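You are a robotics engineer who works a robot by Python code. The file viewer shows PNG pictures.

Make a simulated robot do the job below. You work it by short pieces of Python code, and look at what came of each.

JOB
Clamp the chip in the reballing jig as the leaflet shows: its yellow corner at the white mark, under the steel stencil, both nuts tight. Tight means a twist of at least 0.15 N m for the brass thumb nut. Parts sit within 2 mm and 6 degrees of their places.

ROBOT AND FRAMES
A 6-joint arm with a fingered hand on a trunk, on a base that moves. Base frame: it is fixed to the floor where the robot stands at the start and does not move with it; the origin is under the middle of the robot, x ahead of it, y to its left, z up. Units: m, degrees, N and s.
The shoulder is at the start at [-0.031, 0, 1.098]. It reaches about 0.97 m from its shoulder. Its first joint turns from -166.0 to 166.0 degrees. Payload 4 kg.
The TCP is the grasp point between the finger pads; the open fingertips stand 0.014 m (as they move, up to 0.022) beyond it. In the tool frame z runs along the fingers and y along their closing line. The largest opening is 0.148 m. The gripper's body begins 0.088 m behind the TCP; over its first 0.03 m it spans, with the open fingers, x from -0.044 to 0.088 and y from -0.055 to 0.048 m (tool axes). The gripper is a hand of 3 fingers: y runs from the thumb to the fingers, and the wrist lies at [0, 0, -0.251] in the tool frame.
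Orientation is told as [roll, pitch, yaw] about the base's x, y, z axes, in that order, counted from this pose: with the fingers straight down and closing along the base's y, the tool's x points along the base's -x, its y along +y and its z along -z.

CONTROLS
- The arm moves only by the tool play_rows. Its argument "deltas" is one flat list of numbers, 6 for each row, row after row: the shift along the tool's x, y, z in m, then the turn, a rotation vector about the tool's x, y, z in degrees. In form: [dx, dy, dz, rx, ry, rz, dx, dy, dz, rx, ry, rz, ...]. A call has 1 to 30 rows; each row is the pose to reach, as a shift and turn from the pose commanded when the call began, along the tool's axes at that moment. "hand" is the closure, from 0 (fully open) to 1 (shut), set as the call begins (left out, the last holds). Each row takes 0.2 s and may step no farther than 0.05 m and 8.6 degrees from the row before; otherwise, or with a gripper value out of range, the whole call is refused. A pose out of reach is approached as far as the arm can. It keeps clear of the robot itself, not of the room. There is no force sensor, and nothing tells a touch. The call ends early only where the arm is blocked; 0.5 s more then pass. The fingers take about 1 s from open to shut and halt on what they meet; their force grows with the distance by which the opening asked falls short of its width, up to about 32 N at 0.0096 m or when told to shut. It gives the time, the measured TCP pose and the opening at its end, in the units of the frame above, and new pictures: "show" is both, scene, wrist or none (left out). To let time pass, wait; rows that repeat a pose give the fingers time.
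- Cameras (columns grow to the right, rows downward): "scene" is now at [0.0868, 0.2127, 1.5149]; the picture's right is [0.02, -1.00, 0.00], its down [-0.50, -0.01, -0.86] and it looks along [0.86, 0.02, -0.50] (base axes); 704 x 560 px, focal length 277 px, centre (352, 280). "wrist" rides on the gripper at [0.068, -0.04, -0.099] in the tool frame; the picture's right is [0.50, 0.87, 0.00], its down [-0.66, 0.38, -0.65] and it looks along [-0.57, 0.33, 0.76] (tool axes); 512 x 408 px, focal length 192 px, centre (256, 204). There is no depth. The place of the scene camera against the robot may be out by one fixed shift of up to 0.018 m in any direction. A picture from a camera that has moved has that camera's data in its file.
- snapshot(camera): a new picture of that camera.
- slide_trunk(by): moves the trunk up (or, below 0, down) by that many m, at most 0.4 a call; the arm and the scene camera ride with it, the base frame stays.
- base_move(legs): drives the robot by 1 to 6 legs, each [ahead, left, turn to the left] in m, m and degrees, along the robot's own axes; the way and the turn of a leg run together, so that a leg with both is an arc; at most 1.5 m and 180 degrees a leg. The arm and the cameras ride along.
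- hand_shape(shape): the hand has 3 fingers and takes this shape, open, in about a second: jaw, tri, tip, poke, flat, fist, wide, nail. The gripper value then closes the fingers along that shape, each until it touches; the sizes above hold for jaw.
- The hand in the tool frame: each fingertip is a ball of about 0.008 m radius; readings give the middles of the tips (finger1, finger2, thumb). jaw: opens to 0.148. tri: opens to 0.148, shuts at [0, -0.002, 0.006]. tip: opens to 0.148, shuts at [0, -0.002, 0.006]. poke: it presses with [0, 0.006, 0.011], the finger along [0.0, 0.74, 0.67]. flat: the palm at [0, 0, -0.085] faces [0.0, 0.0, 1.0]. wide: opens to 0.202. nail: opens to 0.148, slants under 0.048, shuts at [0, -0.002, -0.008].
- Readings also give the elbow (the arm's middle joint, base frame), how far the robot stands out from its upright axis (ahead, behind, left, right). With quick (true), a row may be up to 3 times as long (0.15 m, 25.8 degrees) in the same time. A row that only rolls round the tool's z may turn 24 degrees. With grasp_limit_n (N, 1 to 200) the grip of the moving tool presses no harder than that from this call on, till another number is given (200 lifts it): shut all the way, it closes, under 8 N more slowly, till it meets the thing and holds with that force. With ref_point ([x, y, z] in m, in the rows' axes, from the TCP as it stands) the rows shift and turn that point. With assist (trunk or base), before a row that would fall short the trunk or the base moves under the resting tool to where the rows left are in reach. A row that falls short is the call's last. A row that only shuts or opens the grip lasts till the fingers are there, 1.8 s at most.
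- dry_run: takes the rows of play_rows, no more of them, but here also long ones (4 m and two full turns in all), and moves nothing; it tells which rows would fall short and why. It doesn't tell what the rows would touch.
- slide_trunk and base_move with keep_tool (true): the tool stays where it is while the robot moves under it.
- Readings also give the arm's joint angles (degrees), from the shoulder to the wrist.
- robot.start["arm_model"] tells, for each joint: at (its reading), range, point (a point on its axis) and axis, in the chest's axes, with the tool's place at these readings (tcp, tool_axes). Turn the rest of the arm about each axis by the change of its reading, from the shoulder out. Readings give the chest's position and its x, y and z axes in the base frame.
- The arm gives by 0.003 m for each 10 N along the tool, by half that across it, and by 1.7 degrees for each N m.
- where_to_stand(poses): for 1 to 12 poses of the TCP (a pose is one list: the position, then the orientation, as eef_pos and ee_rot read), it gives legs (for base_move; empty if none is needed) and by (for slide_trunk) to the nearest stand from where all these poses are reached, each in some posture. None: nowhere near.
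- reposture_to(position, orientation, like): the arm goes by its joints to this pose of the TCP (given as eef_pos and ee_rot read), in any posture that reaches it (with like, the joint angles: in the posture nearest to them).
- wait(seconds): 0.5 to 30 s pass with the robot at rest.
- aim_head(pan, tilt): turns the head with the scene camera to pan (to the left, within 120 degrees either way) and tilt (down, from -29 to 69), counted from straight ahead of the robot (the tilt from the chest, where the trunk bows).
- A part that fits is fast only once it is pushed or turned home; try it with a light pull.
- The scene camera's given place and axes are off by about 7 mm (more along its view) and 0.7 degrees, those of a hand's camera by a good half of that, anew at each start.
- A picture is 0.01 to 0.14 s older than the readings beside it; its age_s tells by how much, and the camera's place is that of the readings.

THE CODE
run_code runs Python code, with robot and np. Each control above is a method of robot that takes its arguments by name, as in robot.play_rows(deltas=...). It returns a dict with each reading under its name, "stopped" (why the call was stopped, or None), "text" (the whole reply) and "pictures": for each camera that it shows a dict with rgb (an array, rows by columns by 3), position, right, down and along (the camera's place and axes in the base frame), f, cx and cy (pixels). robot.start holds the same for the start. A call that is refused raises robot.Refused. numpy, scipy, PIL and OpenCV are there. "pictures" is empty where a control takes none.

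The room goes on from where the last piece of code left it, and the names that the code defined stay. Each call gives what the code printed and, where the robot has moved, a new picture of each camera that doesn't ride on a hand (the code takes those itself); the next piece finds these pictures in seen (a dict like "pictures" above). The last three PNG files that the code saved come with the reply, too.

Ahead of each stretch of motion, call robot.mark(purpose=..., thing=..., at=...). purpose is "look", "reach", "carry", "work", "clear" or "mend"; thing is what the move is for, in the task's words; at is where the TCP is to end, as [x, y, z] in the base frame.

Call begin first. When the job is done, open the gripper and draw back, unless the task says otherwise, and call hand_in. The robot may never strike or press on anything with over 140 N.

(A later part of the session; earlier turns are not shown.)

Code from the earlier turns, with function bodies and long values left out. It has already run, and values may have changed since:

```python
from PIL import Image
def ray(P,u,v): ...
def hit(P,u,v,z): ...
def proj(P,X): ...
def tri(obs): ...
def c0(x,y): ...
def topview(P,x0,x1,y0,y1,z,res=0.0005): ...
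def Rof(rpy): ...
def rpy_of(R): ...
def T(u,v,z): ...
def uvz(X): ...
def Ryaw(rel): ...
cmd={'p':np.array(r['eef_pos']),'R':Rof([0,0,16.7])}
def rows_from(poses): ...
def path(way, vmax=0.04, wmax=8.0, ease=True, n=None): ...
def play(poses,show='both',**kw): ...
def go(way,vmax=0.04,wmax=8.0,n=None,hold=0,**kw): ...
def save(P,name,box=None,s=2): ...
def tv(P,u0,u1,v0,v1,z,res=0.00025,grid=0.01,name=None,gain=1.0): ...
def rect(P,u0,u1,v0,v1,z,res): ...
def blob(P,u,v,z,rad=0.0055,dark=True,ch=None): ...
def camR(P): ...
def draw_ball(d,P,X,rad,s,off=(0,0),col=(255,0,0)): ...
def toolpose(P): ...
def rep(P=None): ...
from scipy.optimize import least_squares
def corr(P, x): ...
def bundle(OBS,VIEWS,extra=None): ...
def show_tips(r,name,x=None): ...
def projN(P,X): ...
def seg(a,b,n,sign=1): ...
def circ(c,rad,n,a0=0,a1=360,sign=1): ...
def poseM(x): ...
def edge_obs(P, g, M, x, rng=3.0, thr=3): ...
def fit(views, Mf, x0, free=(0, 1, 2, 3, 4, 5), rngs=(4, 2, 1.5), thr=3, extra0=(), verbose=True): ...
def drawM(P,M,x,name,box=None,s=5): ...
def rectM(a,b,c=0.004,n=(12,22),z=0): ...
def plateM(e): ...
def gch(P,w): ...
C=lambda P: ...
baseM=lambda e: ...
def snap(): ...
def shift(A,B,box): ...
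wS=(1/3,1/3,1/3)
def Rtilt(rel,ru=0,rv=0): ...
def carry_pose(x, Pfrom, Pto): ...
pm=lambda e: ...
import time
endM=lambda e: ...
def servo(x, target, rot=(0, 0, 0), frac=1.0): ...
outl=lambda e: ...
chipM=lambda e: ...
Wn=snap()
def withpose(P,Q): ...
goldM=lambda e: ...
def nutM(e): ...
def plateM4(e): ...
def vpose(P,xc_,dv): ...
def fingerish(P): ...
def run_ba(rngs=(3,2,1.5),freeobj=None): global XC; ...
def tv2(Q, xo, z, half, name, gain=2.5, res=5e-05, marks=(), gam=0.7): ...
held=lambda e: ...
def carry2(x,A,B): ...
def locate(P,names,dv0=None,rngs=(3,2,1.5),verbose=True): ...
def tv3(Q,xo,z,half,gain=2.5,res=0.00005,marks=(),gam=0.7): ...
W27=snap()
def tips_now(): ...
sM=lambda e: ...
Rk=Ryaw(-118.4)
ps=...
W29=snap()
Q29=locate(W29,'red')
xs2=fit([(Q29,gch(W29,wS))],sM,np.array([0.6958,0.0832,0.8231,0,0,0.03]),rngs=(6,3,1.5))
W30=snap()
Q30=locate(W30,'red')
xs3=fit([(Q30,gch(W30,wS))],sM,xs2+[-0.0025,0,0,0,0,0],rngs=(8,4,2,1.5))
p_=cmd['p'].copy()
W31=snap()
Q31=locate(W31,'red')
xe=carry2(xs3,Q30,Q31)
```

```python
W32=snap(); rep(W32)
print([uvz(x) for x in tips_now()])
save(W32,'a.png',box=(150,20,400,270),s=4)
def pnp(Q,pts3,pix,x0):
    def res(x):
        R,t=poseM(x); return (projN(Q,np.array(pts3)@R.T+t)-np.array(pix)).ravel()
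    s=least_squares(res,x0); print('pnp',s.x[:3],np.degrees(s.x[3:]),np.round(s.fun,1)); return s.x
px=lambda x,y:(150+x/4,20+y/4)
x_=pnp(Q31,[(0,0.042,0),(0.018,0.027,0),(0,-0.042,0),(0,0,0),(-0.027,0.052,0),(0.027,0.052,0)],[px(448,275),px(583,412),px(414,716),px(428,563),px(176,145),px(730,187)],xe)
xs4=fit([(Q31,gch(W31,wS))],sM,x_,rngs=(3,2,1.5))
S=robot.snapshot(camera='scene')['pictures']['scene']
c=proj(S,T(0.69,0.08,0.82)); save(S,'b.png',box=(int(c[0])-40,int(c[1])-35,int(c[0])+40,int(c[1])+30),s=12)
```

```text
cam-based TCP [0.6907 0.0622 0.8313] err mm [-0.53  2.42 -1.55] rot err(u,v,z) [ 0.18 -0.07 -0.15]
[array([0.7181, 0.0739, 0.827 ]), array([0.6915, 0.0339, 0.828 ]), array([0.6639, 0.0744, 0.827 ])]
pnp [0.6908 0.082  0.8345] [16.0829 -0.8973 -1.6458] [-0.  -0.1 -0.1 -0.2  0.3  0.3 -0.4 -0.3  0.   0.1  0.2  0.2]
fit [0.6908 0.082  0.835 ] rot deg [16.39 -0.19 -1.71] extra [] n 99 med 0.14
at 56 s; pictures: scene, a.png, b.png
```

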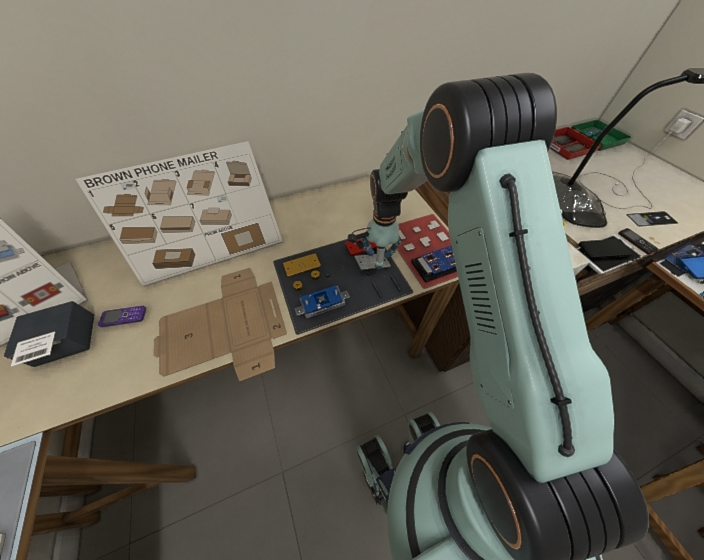

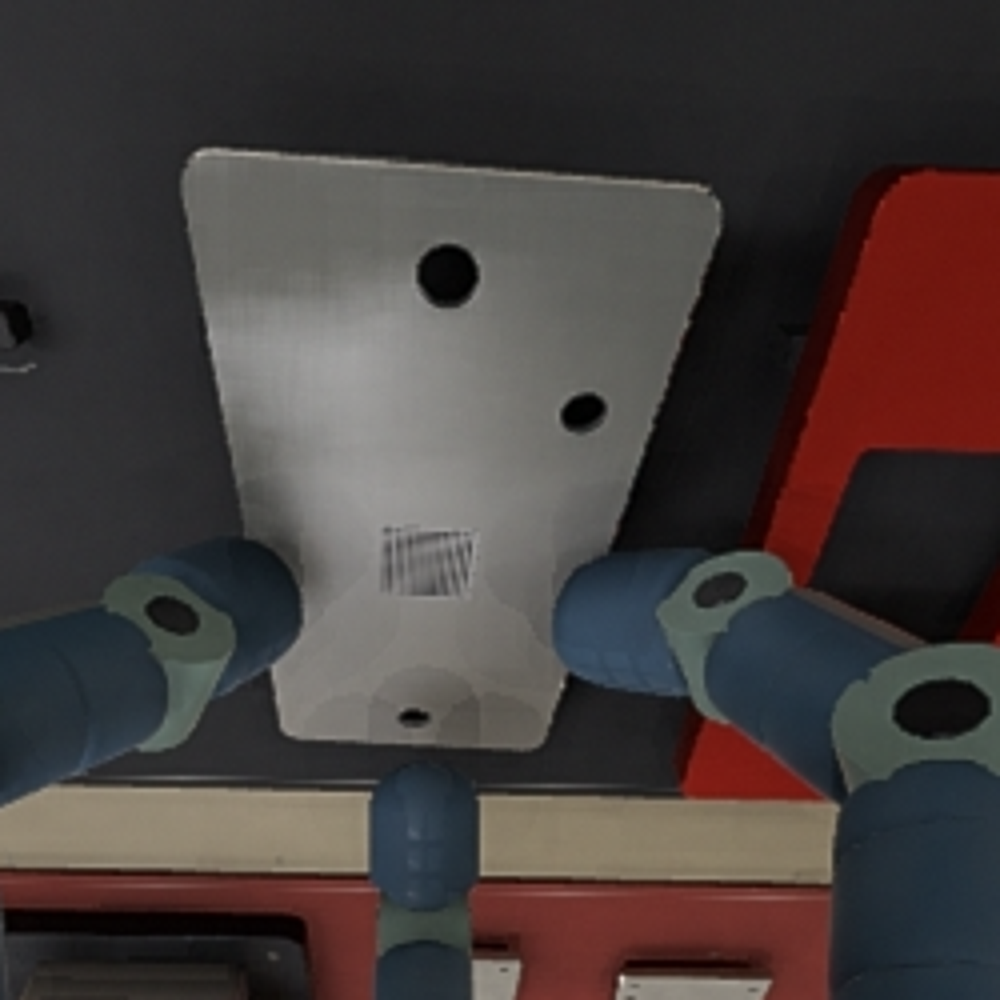

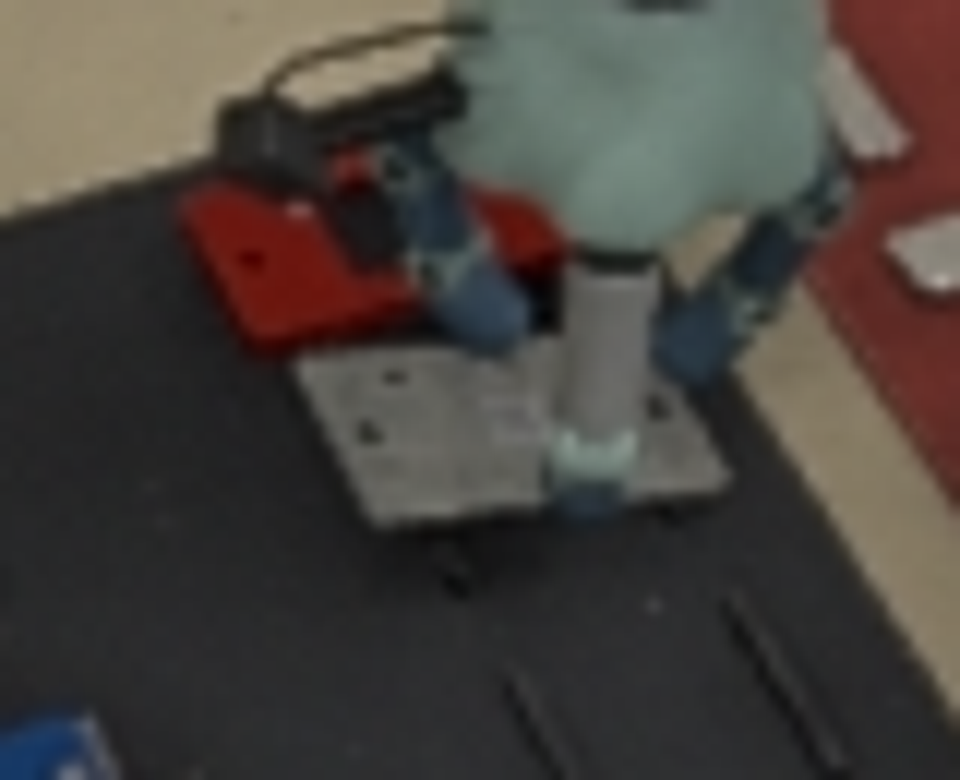

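```python
r=go([servo(xs4,[0.6908,0.084,0.838],(0,0,0.2))],wmax=4.5,show=None)
W33=snap(); rep(W33)
Q33=locate(W33,'red')
xe=carry2(xs4,Q31,Q33); print(xe[:3],np.degrees(xe[3:]))
xs5=fit([(Q33,gch(W33,wS))],sM,xe,rngs=(6,4,2,1.5))
save(W33,'a.png',box=(150,20,400,270),s=4)
```

```text
# 32 t 57.5 stopped None | uvz [0.6919 0.062  0.8426] err(mm) [-0.1 -0.1  0.5] rot [7.6, -14.5, -100.9] cmd [   7.6  -14.6 -100.8] grip 0.0494
   tips [[0.029, 0.0158, 0.0057], [-0.0291, 0.0177, 0.0059], [-0.0002, -0.033, 0.0061]] q [2.0, 38.7, 0.0, 92.6, -24.4, 41.8, 43.2]
   cam-based TCP [0.6933 0.0644 0.8414] err mm [ 1.41  2.26 -0.77] rot err(u,v,z) [ 0.1  -0.04  0.04]
   located TCP [0.692  0.0657 0.8415] dv [-1.3  1.3  0.2] [ 0.07 -0.01 -0.05] n 39 med 0.17
[0.6916 0.0869 0.8381] [-0.0174  0.0341  0.3609]
fit [0.6919 0.0859 0.8385] rot deg [-2.    1.07 -0.95] extra [] n 27 med 0.08
at 57 s; pictures: scene, a.png
```

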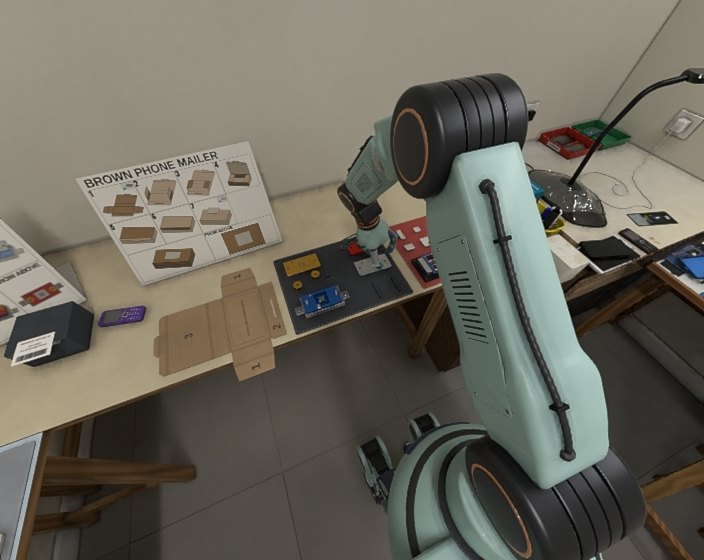

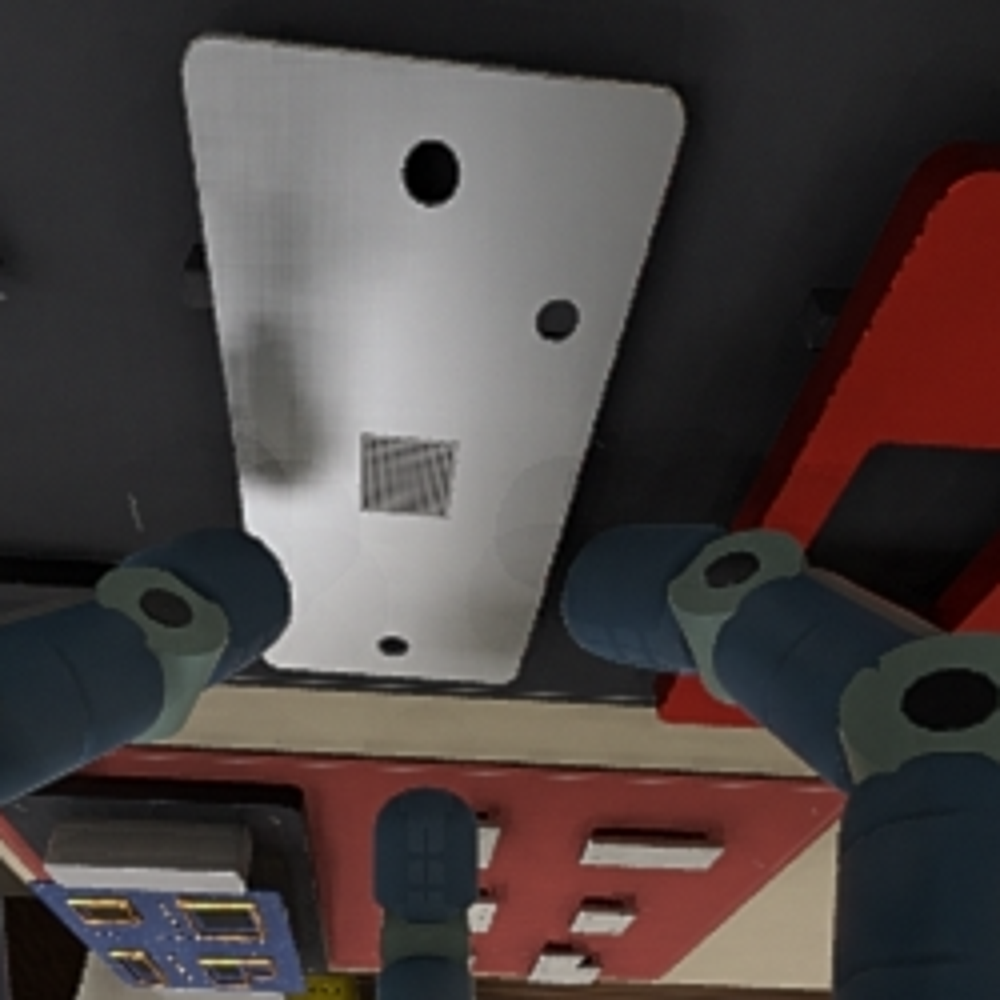

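```python
x_=pnp(Q33,[(0,0.042,0),(0.018,0.027,0),(0,-0.042,0),(0,0,0),(-0.027,0.052,0),(0.027,0.052,0)],[px(431,173),px(557,319),px(393,645),px(409,476),px(178,30),px(694,90)],xe)
xs5=fit([(Q33,gch(W33,wS))],sM,x_,rngs=(3,2,1.5))
def enh(P,box,s,name,gain=2.2,gam=0.7):
    a=np.clip(P['rgb'][box[1]:box[3],box[0]:box[2]]*gain/255.,0,1)**gam*255
    im=Image.fromarray(a.astype(np.uint8)); im=im.resize((im.width*s,im.height*s),Image.LANCZOS); im.save(name); return im
enh(Wn,(170,150,345,270),8,'a.png')
enh(W27,(140,130,385,280),6,'b.png',gain=1.8)
```

```text
pnp [0.688  0.0903 0.8223] [-0.5197 -0.2179 -1.2875] [ 0.2 -0.2 -0.1 -0.1  0.3  0.1 -0.3 -0.  -0.1  0.   0.   0.2]
fit [0.6879 0.0901 0.8225] rot deg [-0.41  0.1  -1.36] extra [] n 105 med 0.15
at 57 s; pictures: a.png, b.png
```

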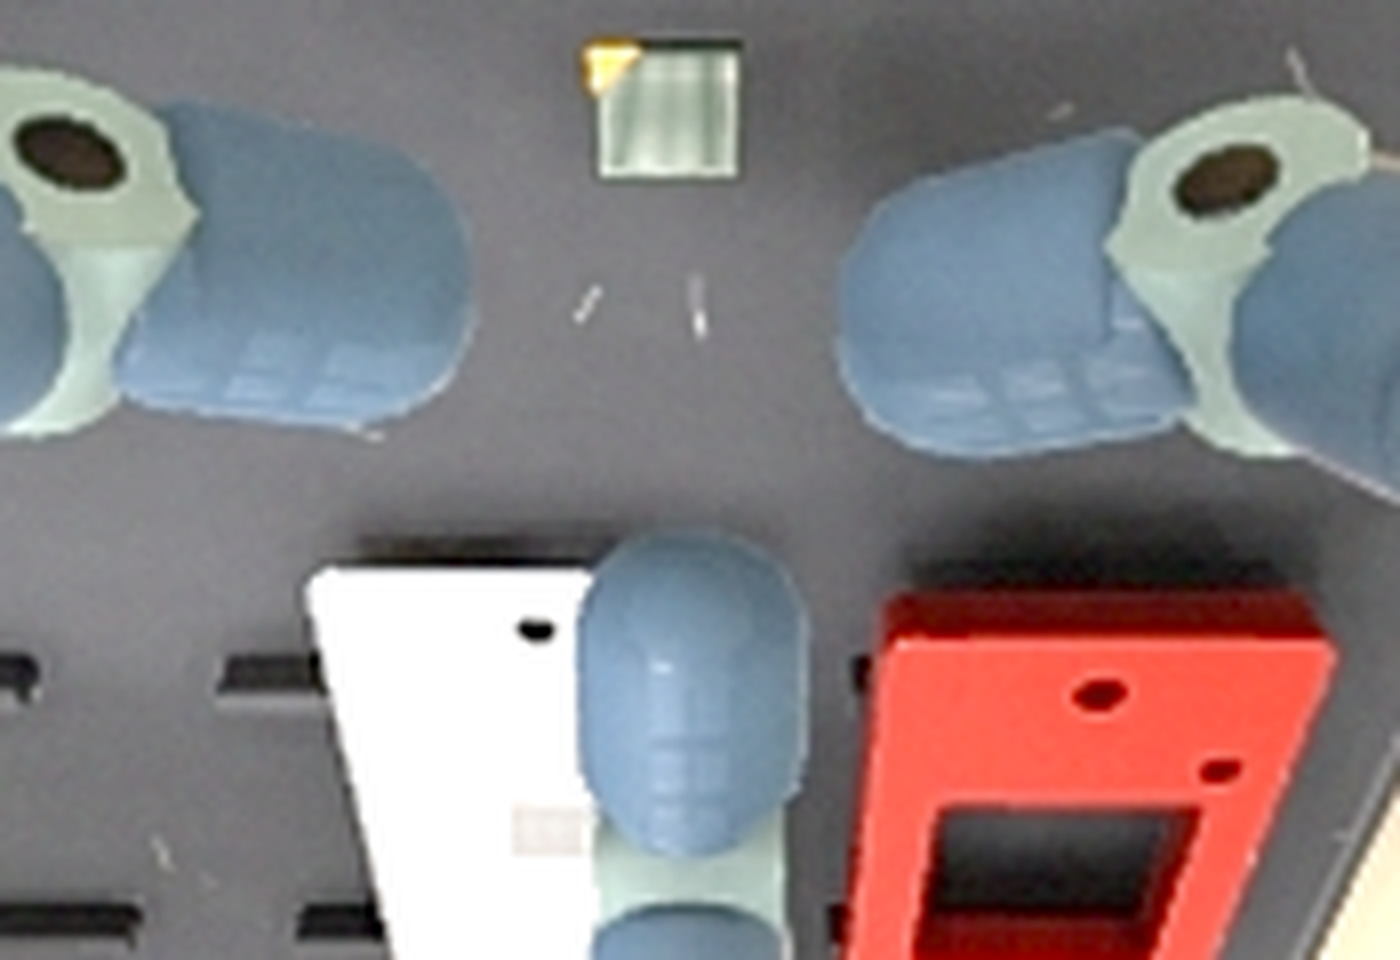

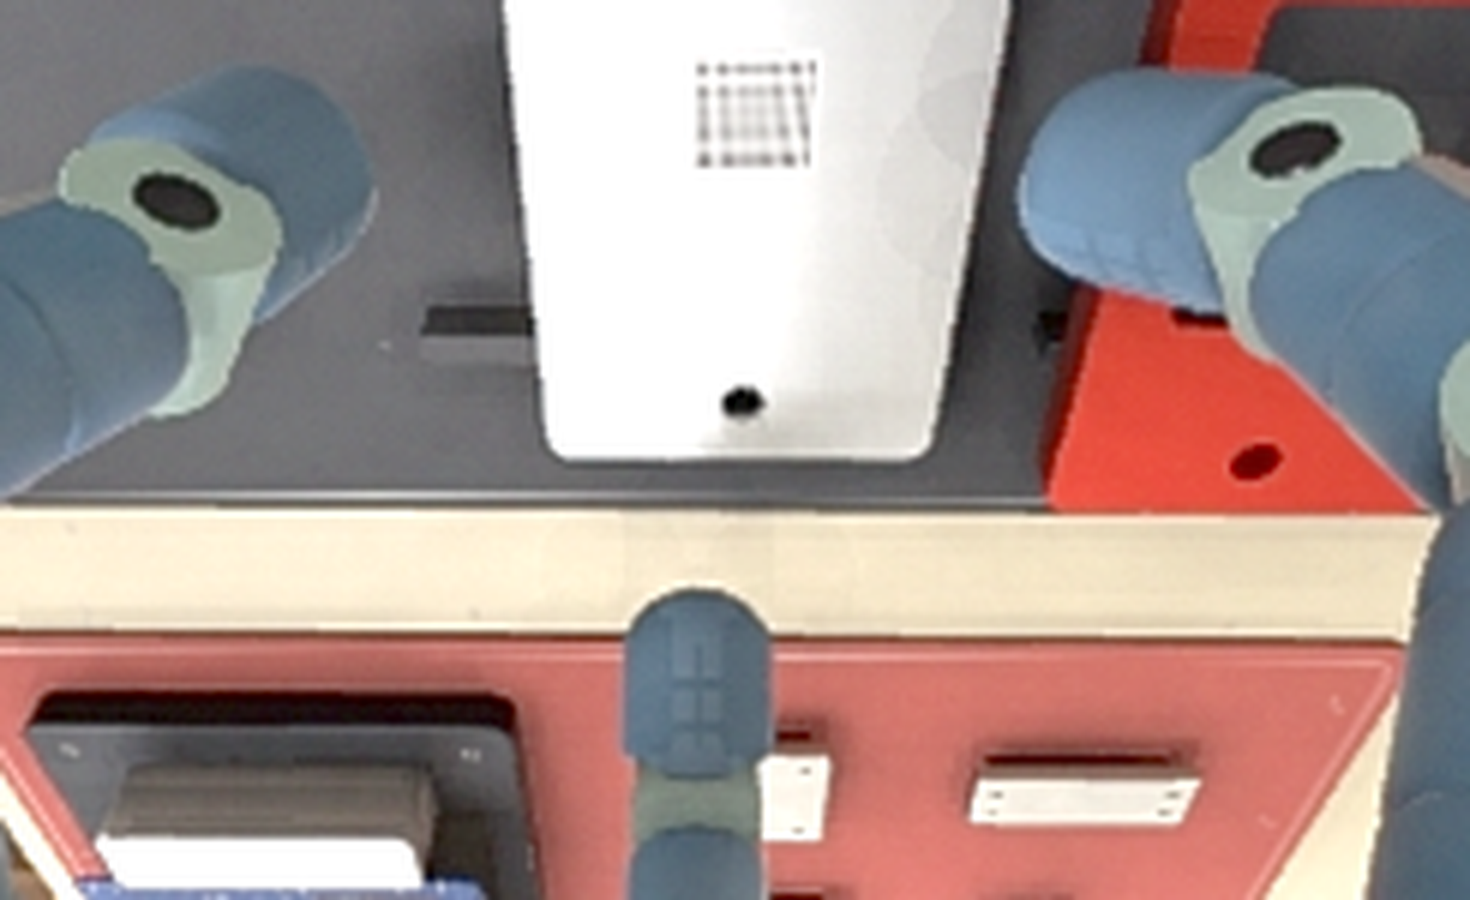

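```python
robot.mark(purpose="mend", thing="steel stencil (grip again, lower)", at=list(map(float,T(0.686,0.067,0.813))))
Rk=Ryaw(-121.4)
r=go([(T(0.6870,0.0665,0.840),Ryaw(-121.4)),(T(0.6862,0.0668,0.828),Rk)],wmax=6,vmax=0.01,hand=0.47,show=None)
W34=snap(); rep(W34)
Q34=locate(W34,'red')
xs6=fit([(Q34,gch(W34,wS))],sM,xs5,rngs=(5,3,2,1.5))
save(W34,'a.png',box=(150,20,400,270),s=4)
```

```text
# 33 t 59.2 stopped None | uvz [0.6867 0.0676 0.8276] err(mm) [ 0.5  0.8 -0.4] rot [-0.1, 0.1, -104.8] cmd [   0.     0.  -104.8] grip 0.0774
   tips [[0.0395, 0.0227, 0.0066], [-0.0395, 0.0233, 0.0058], [0.0002, -0.0468, 0.0067]] q [8.8, 39.3, 0.0, 92.3, 2.4, 39.7, 21.1]
   cam-based TCP [0.6865 0.068  0.8277] err mm [ 0.33  1.24 -0.33] rot err(u,v,z) [ 0.17 -0.02 -0.07]
   located TCP [0.686  0.0681 0.8277] dv [-0.6  0.1  0. ] [ 0.05  0.01 -0.06] n 105 med 0.18
fit [0.6896 0.0926 0.8269] rot deg [-0.14 14.98 -1.51] extra [] n 52 med 0.08
at 59 s; pictures: scene, a.png
```

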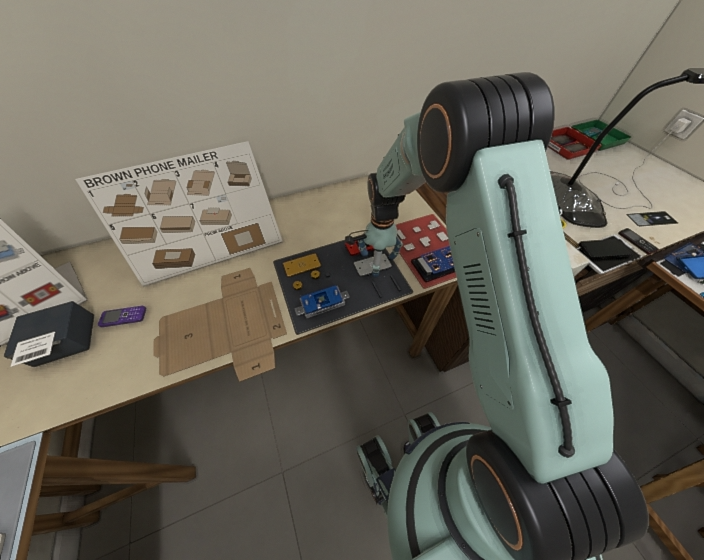

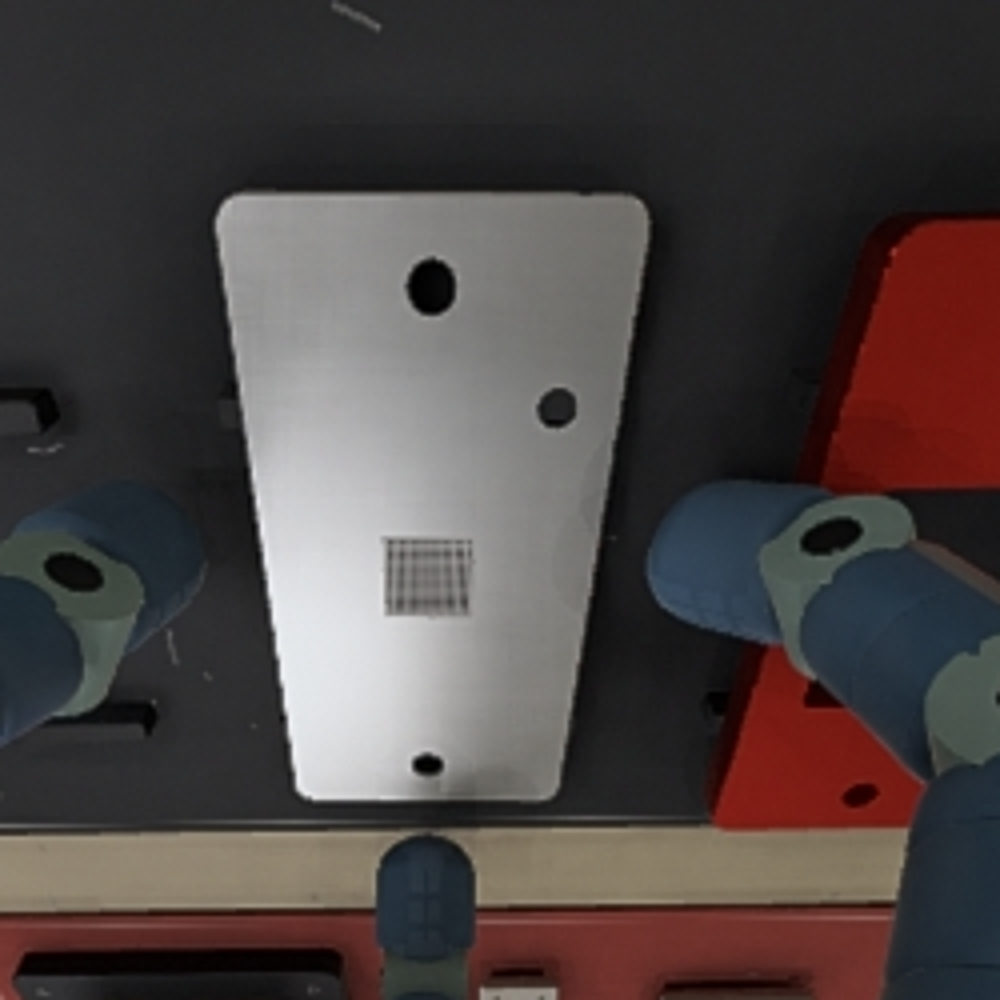

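```python
x_=pnp(Q34,[(0,0.042,0),(0.018,0.027,0),(0,-0.042,0),(0,0,0)],[px(432,287),px(557,408),px(428,764),px(429,577)],xs5)
xs6=fit([(Q34,gch(W34,wS))],sM,x_,rngs=(3,2,1.5))
tgt=T(0.6862+(xs6[0]-0.0005-0.0011-0.686),0.0668+(xs6[1]-0.0215-0.0681),0.8125); print(uvz(tgt))
r=play([(tgt+T(0,0,0.010),Rk),(tgt+T(0,0,0.004),Rk),(tgt+T(0,0,0.001),Rk),(tgt,Rk)],show=None)
W35=snap(); rep(W35)
Q35=locate(W35,'red')
xs7=fit([(Q35,gch(W35,wS))],sM,xs6,rngs=(5,3,2,1.5))
save(W35,'a.png',box=(150,20,400,270),s=4)
```

```text
pnp [0.6877 0.0832 0.8234] [-0.0482  0.0119 -1.4379] [-0.1  0.   0.1 -0.  -0.1  0.   0.1 -0. ]
fit [0.6878 0.0829 0.8231] rot deg [-0.26  0.56 -1.46] extra [] n 112 med 0.13
[0.6864 0.0601 0.8125]
# 34 t 60.2 stopped None | uvz [0.6873 0.059  0.8166] err(mm) [ 0.9 -1.1  4.1] rot [0.3, 0.2, -104.8] cmd [   0.     0.  -104.8] grip 0.0774
   tips [[0.041, 0.0235, 0.006], [-0.0395, 0.0233, 0.0058], [0.0002, -0.0468, 0.0067]] q [9.5, 40.8, 0.0, 91.7, 2.3, 38.6, 20.5]
   cam-based TCP [0.6868 0.0605 0.8154] err mm [0.41 0.37 2.87] rot err(u,v,z) [ 0.01 -0.21 -0.14]
   located TCP [0.6872 0.0607 0.8166] dv [0.5 0.2 1.2] [ 0.01 -0.01  0.01] n 98 med 0.19
fit [0.6877 0.0829 0.8233] rot deg [-0.21  0.16 -1.48] extra [] n 108 med 0.12
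at 60 s; pictures: scene, a.png
```

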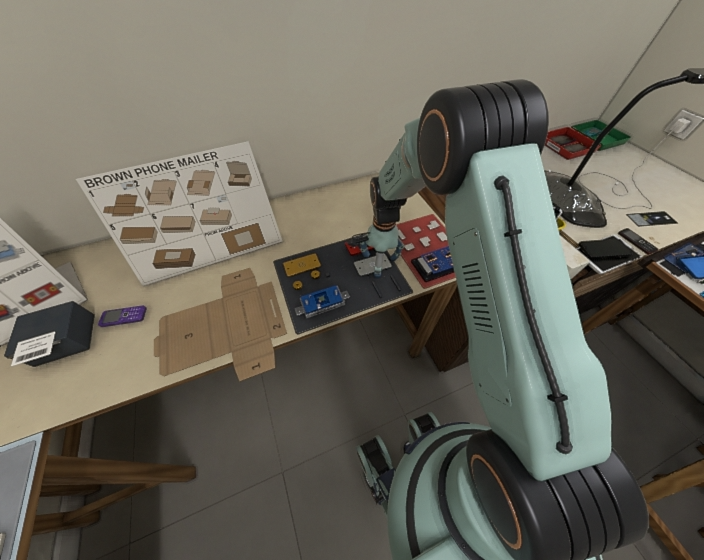

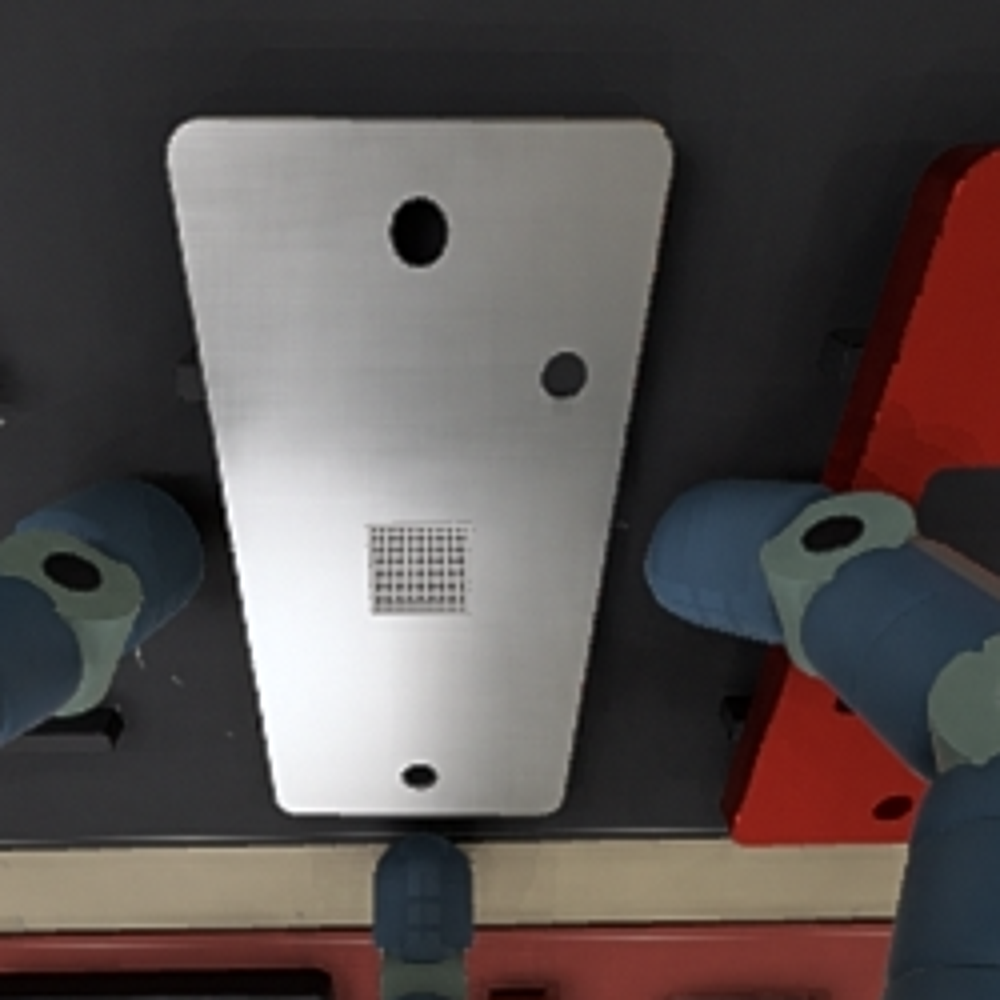

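```python
r=go([(T(0.6866,0.0638,0.840),Rk)],vmax=0.012,show=None)
r=robot.hand_shape(shape='nail')
r=go([(T(0.6866,0.0638,0.834),Rk)],n=2,hold=2,hand=0.54,show=None)
W36=snap(); t,R=rep(W36)
def tips_tool():
    tp=tips_now(); return np.array([cmd['R'].T@(x-cmd['p']) for x in tp])
tt=tips_tool(); print(tt, np.hypot(tt[:,0],tt[:,1]))
save(W36,'a.png',box=(150,20,400,270),s=4)
```

```text
# 35 t 61.5 stopped None | uvz [0.6864 0.0651 0.839 ] err(mm) [-0.2  1.3 -1. ] rot [-0.1, 0.1, -104.9] cmd [   0.     0.  -104.8] grip 0.0786
   tips [[0.0406, 0.0229, 0.0062], [-0.0412, 0.0236, 0.0053], [0.0002, -0.0468, 0.0067]] q [9.2, 38.3, 0.0, 92.1, 2.3, 40.9, 20.7]
# 36 t 63.7 stopped None | uvz [0.6869 0.0637 0.8333] err(mm) [ 0.3 -0.1 -0.7] rot [-0.1, 0.1, -104.9] cmd [   0.     0.  -104.8] grip 0.0786
   tips [[0.0377, 0.0206, 0.0033], [-0.0386, 0.022, 0.0049], [0.0, -0.0515, 0.0061]] q [9.2, 38.8, 0.0, 92.1, 2.4, 40.4, 20.7]
   cam-based TCP [0.6865 0.0642 0.8315] err mm [-0.13  0.4  -2.51] rot err(u,v,z) [ 0.08  0.1  -0.07]
[[ 0.0372  0.0204  0.005 ]
 [-0.0373  0.0205  0.005 ]
 [-0.0004 -0.0472  0.007 ]] [0.0424 0.0425 0.0472]
at 64 s; pictures: scene, a.png
```

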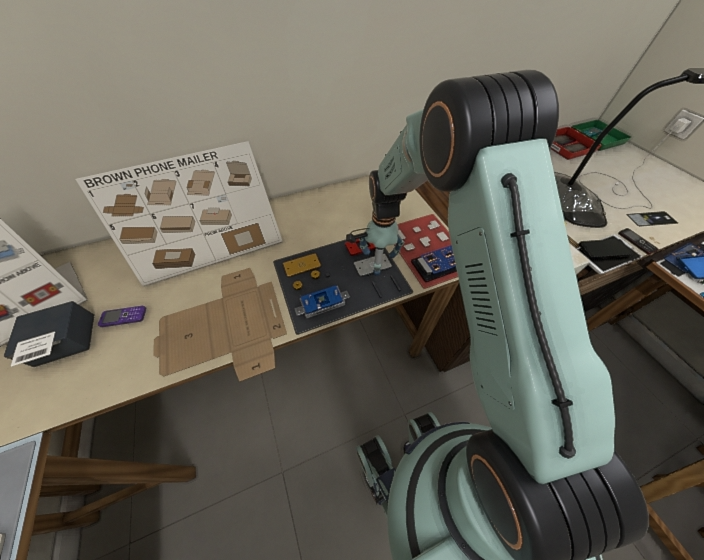

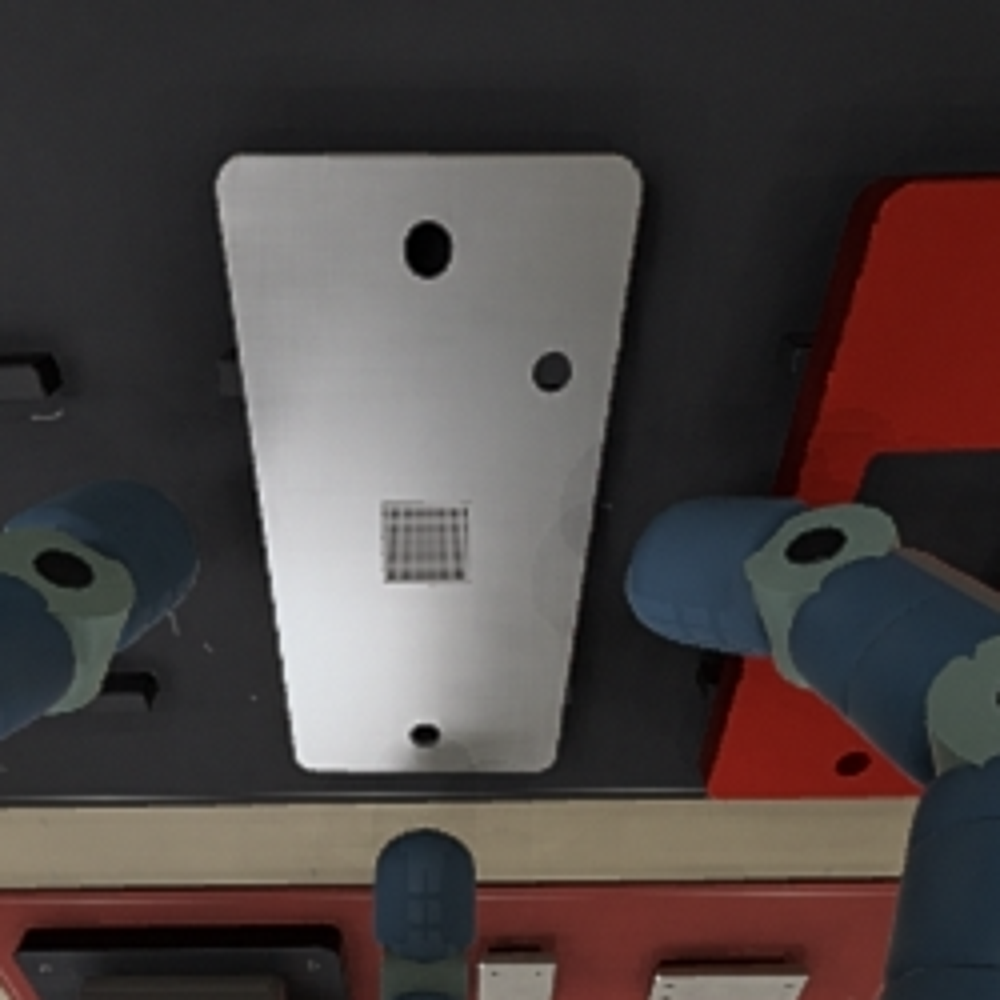

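```python
time.sleep(1.0)
tt=tips_tool(); print(tt, np.hypot(tt[:,0],tt[:,1]))
W37a=snap()
r=go([(cmd['p'],Rk)],n=1,hand=0.61,show=None)
time.sleep(1.0)
tt=tips_tool(); print(tt, np.hypot(tt[:,0],tt[:,1]))
W37=snap()
a=enh(W37a,(140,130,385,280),5,'a.png',gain=1.5); b=enh(W37,(140,130,385,280),5,'b.png',gain=1.5)
```

```text
[[ 0.0372  0.0204  0.005 ]
 [-0.0373  0.0205  0.005 ]
 [-0.0004 -0.0472  0.007 ]] [0.0424 0.0425 0.0472]
# 37 t 65.0 stopped None | uvz [0.6869 0.0637 0.8333] err(mm) [ 0.3 -0.1 -0.7] rot [-0.1, 0.1, -104.9] cmd [   0.     0.  -104.8] grip 0.0573
   tips [[0.0302, 0.0184, -0.0021], [-0.0302, 0.017, -0.0033], [0.0008, -0.0356, -0.0021]] q [9.2, 38.8, 0.0, 92.1, 2.4, 40.4, 20.7]
[[ 0.0303  0.0181 -0.002 ]
 [-0.0311  0.0167 -0.002 ]
 [-0.0005 -0.0358 -0.001 ]] [0.0353 0.0353 0.0358]
at 65 s; pictures: scene, a.png, b.png
```

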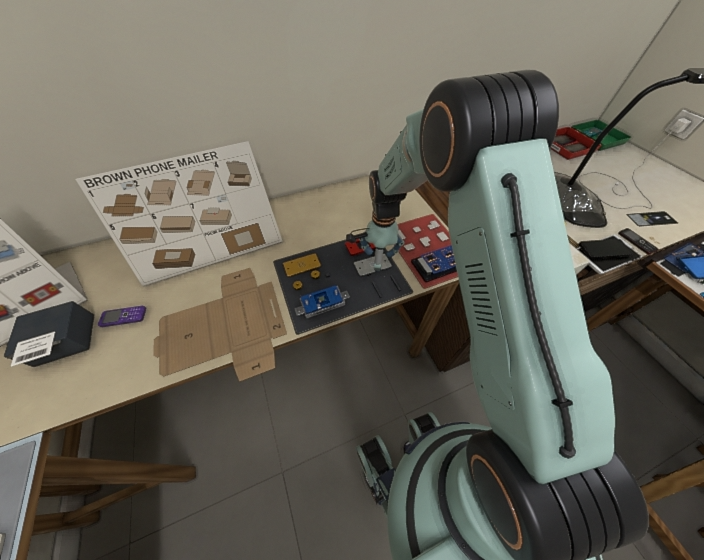

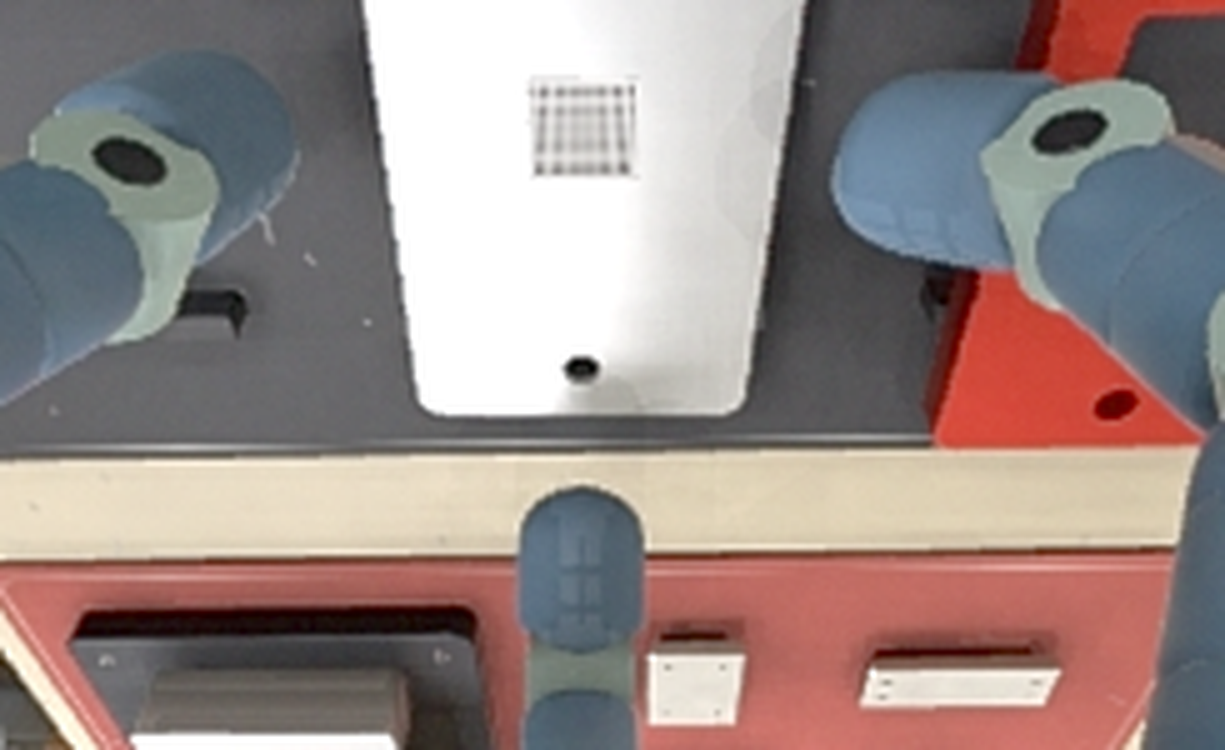

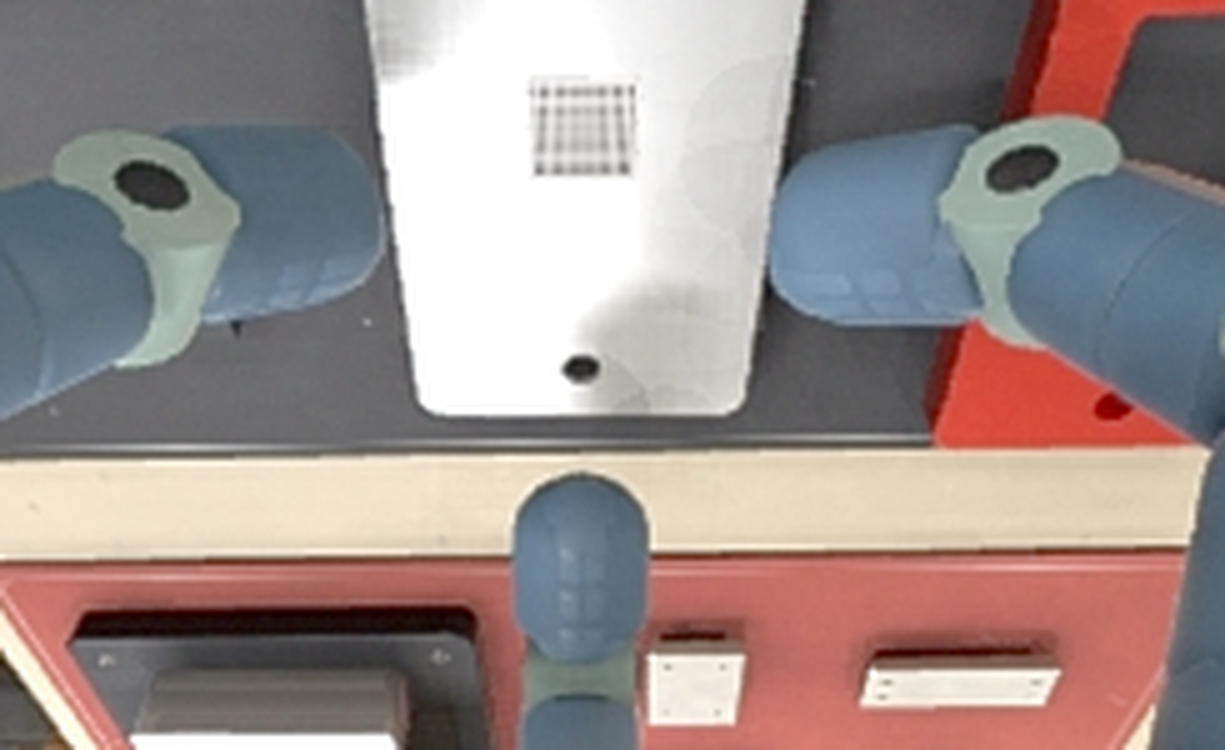

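```python
ps=[(T(0.6862,0.0625,0.829),Rk),(T(0.6860,0.0619,0.823),Rk),(T(0.6860,0.0617,0.818),Rk),(T(0.6860,0.0617,0.8150),Rk)]
r=play(ps,hand=0.55,show=None)
W38=snap(); rep(W38)
Q38=locate(W38,'red')
xs8=fit([(Q38,gch(W38,wS))],sM,xs7,rngs=(5,3,2,1.5))
save(W38,'a.png',box=(150,20,400,270),s=4)
```

```text
# 38 t 66.2 stopped None | uvz [0.6867 0.0628 0.8144] err(mm) [ 0.7  1.1 -0.6] rot [-0.1, 0.1, -104.9] cmd [   0.     0.  -104.8] grip 0.0663
   tips [[0.0366, 0.0203, 0.0031], [-0.0359, 0.0208, 0.0016], [-0.0001, -0.0412, 0.0017]] q [9.4, 40.9, 0.0, 91.9, 2.5, 38.6, 20.4]
   cam-based TCP [0.6868 0.0642 0.8137] err mm [ 0.85  2.53 -1.31] rot err(u,v,z) [ 0.15  0.   -0.12]
   located TCP [0.6861 0.0627 0.8142] dv [-0.7 -1.5  0.5] [ 0.05  0.02 -0.07] n 91 med 0.17
fit [0.6878 0.083  0.8229] rot deg [-0.28 -0.24 -1.49] extra [] n 109 med 0.11
at 66 s; pictures: scene, a.png
```

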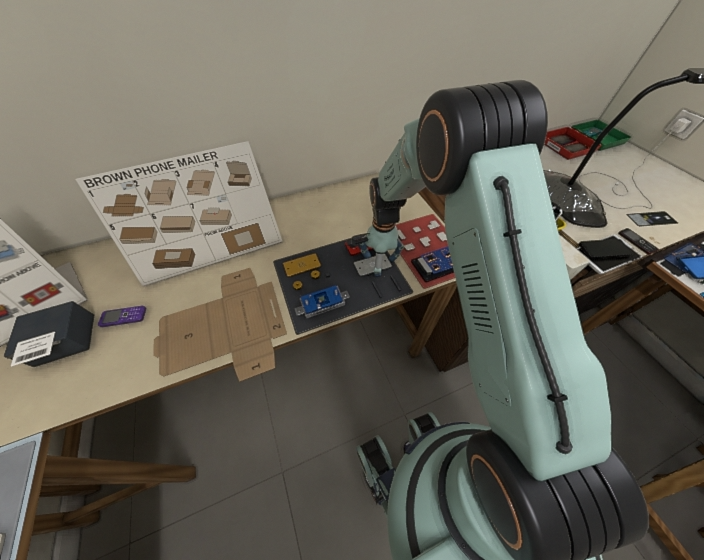

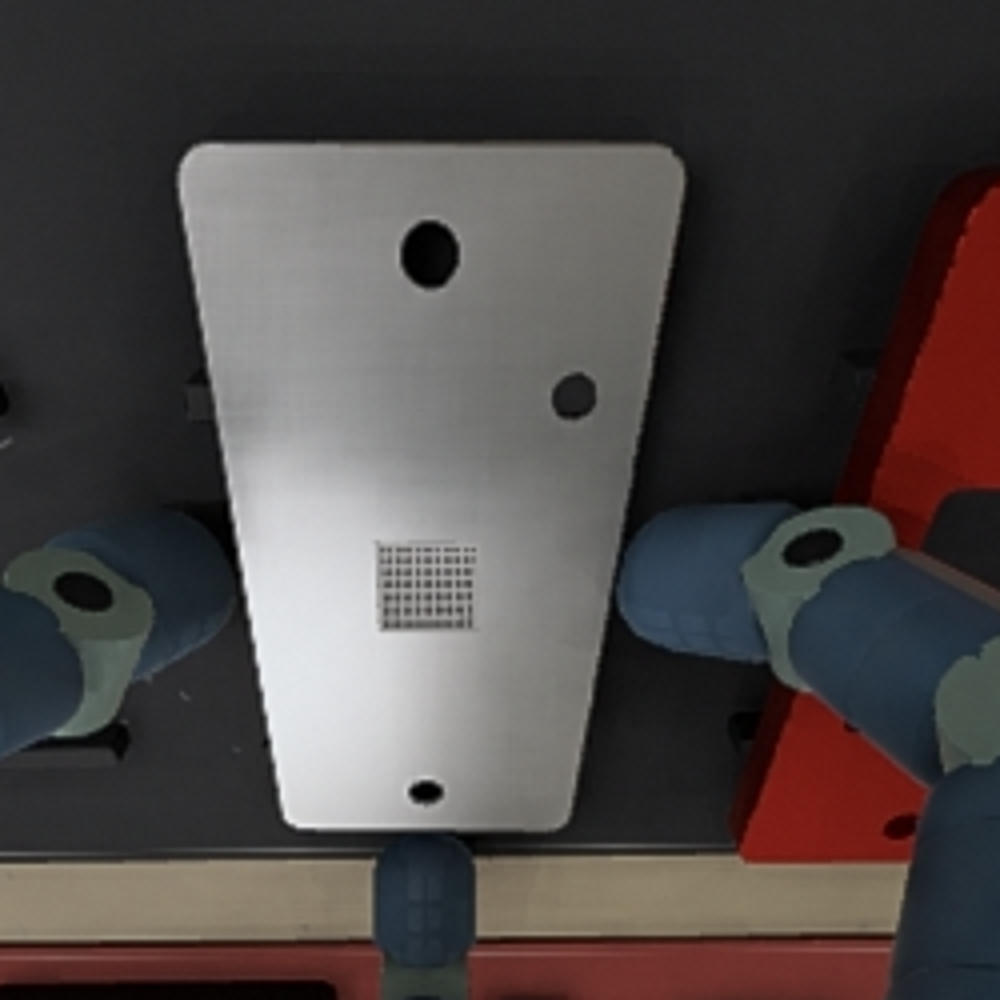

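```python
r=go([(cmd['p'],Rk)],n=1,hand=0.68,grasp_limit_n=5,show=None)
time.sleep(0.5)
W39=snap(); rep(W39)
tt=tips_tool(); print(tt, np.hypot(tt[:,0],tt[:,1]))
Q39=locate(W39,'red')
xs9=fit([(Q39,gch(W39,wS))],sM,xs8,rngs=(8,5,3,2,1.5))
save(W39,'a.png',box=(150,20,400,270),s=4)
```

```text
# 39 t 67.1 stopped None | uvz [0.6867 0.0628 0.8148] err(mm) [ 0.7  1.1 -0.2] rot [-0.1, 0.1, -104.9] cmd [   0.     0.  -104.8] grip 0.0531
   tips [[0.0289, 0.018, -0.0067], [-0.0303, 0.0175, -0.0059], [0.0001, -0.0369, -0.0027]] q [9.4, 40.8, 0.0, 91.9, 2.5, 38.6, 20.4]
   cam-based TCP [0.6868 0.0643 0.814 ] err mm [ 0.84  2.62 -0.98] rot err(u,v,z) [ 0.13 -0.02 -0.11]
[[ 0.0286  0.0185 -0.005 ]
 [-0.0299  0.0164 -0.005 ]
 [-0.0005 -0.0369 -0.002 ]] [0.0341 0.0341 0.0369]
   located TCP [0.686  0.0628 0.8143] dv [-0.8 -1.5  0.3] [ 0.03  0.02 -0.04] n 96 med 0.18
fit [0.6866 0.0844 0.8254] rot deg [-0.03 -4.53 -1.73] extra [] n 102 med 0.12
at 67 s; pictures: scene, a.png
```

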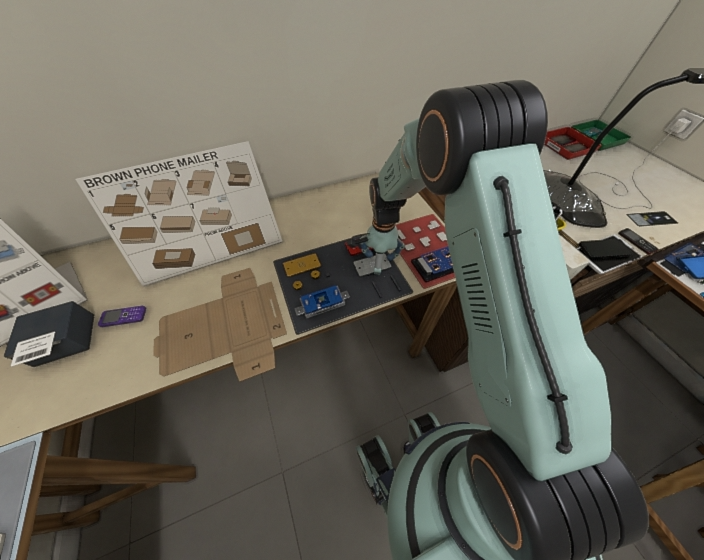

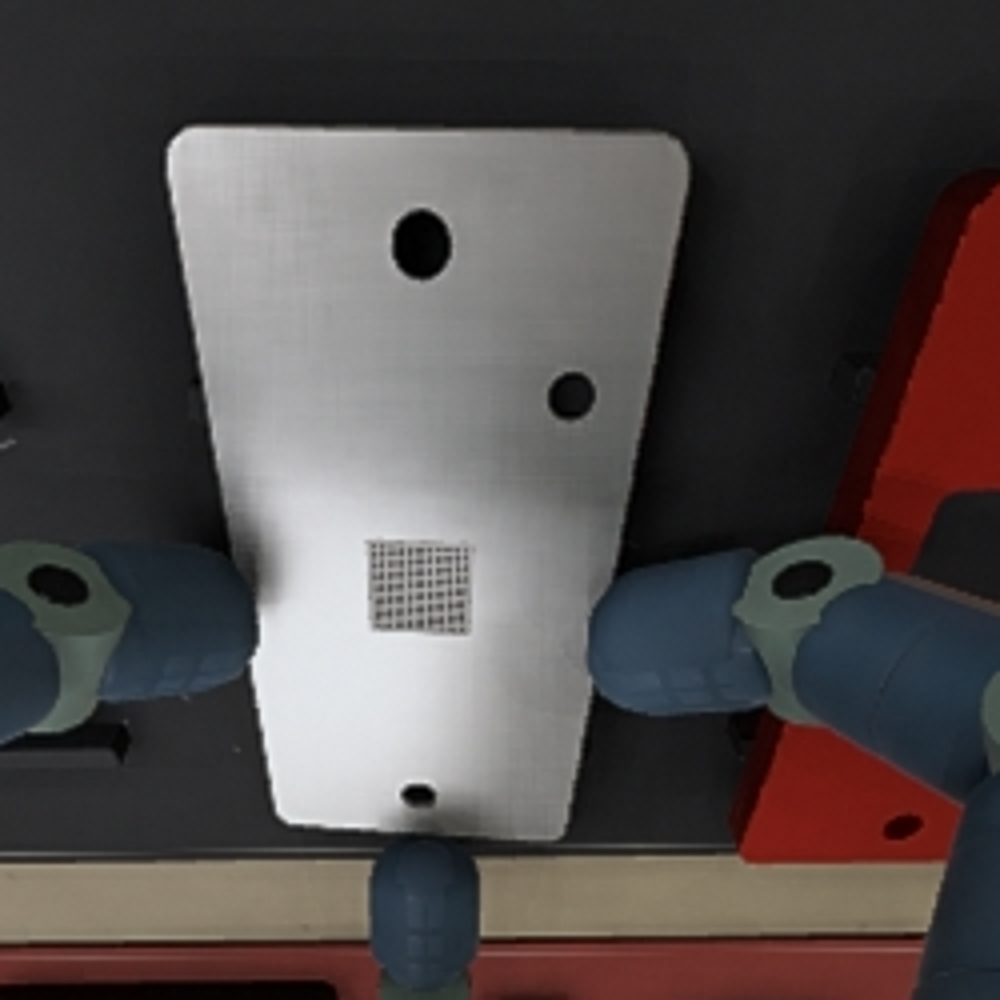

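```python
robot.mark(purpose="carry", thing="steel stencil", at=list(map(float,T(0.6195,0.245,0.832))))
r=go([servo(xs9,[0.6866,0.0844,0.843],(0,0,0.0))],n=4,show=None)
W40=snap(); rep(W40)
Q40=locate(W40,'red')
xe=carry2(xs9,Q39,Q40); print(xe[:3],np.degrees(xe[3:]))
xs10=fit([(Q40,gch(W40,wS))],sM,xe,rngs=(8,5,3,2,1.5))
save(W40,'a.png',box=(150,20,400,270),s=4)
```

```text
# 40 t 68.4 stopped None | uvz [0.6861 0.0632 0.8312] err(mm) [ 0.2  1.5 -1.5] rot [-3.8, -2.1, -103.2] cmd [  -3.9   -2.3 -103. ] grip 0.0521
   tips [[0.0291, 0.0171, -0.0068], [-0.0296, 0.0157, -0.007], [-0.001, -0.0373, -0.0026]] q [9.1, 41.1, 0.0, 87.5, 1.1, 46.9, 20.1]
   cam-based TCP [0.6856 0.0623 0.8311] err mm [-0.23  0.56 -1.56] rot err(u,v,z) [ 0.2  -0.2  -0.16]
   located TCP [0.6846 0.0623 0.8319] dv [-1.1  0.   0.7] [ 0.01  0.01 -0.06] n 104 med 0.18
[0.6854 0.0838 0.8429] [ 0.0605 -0.1926 -0.0549]
fit [0.684  0.0851 0.843 ] rot deg [-0.59 -1.64  0.66] extra [] n 97 med 0.16
at 68 s; pictures: scene, a.png
```

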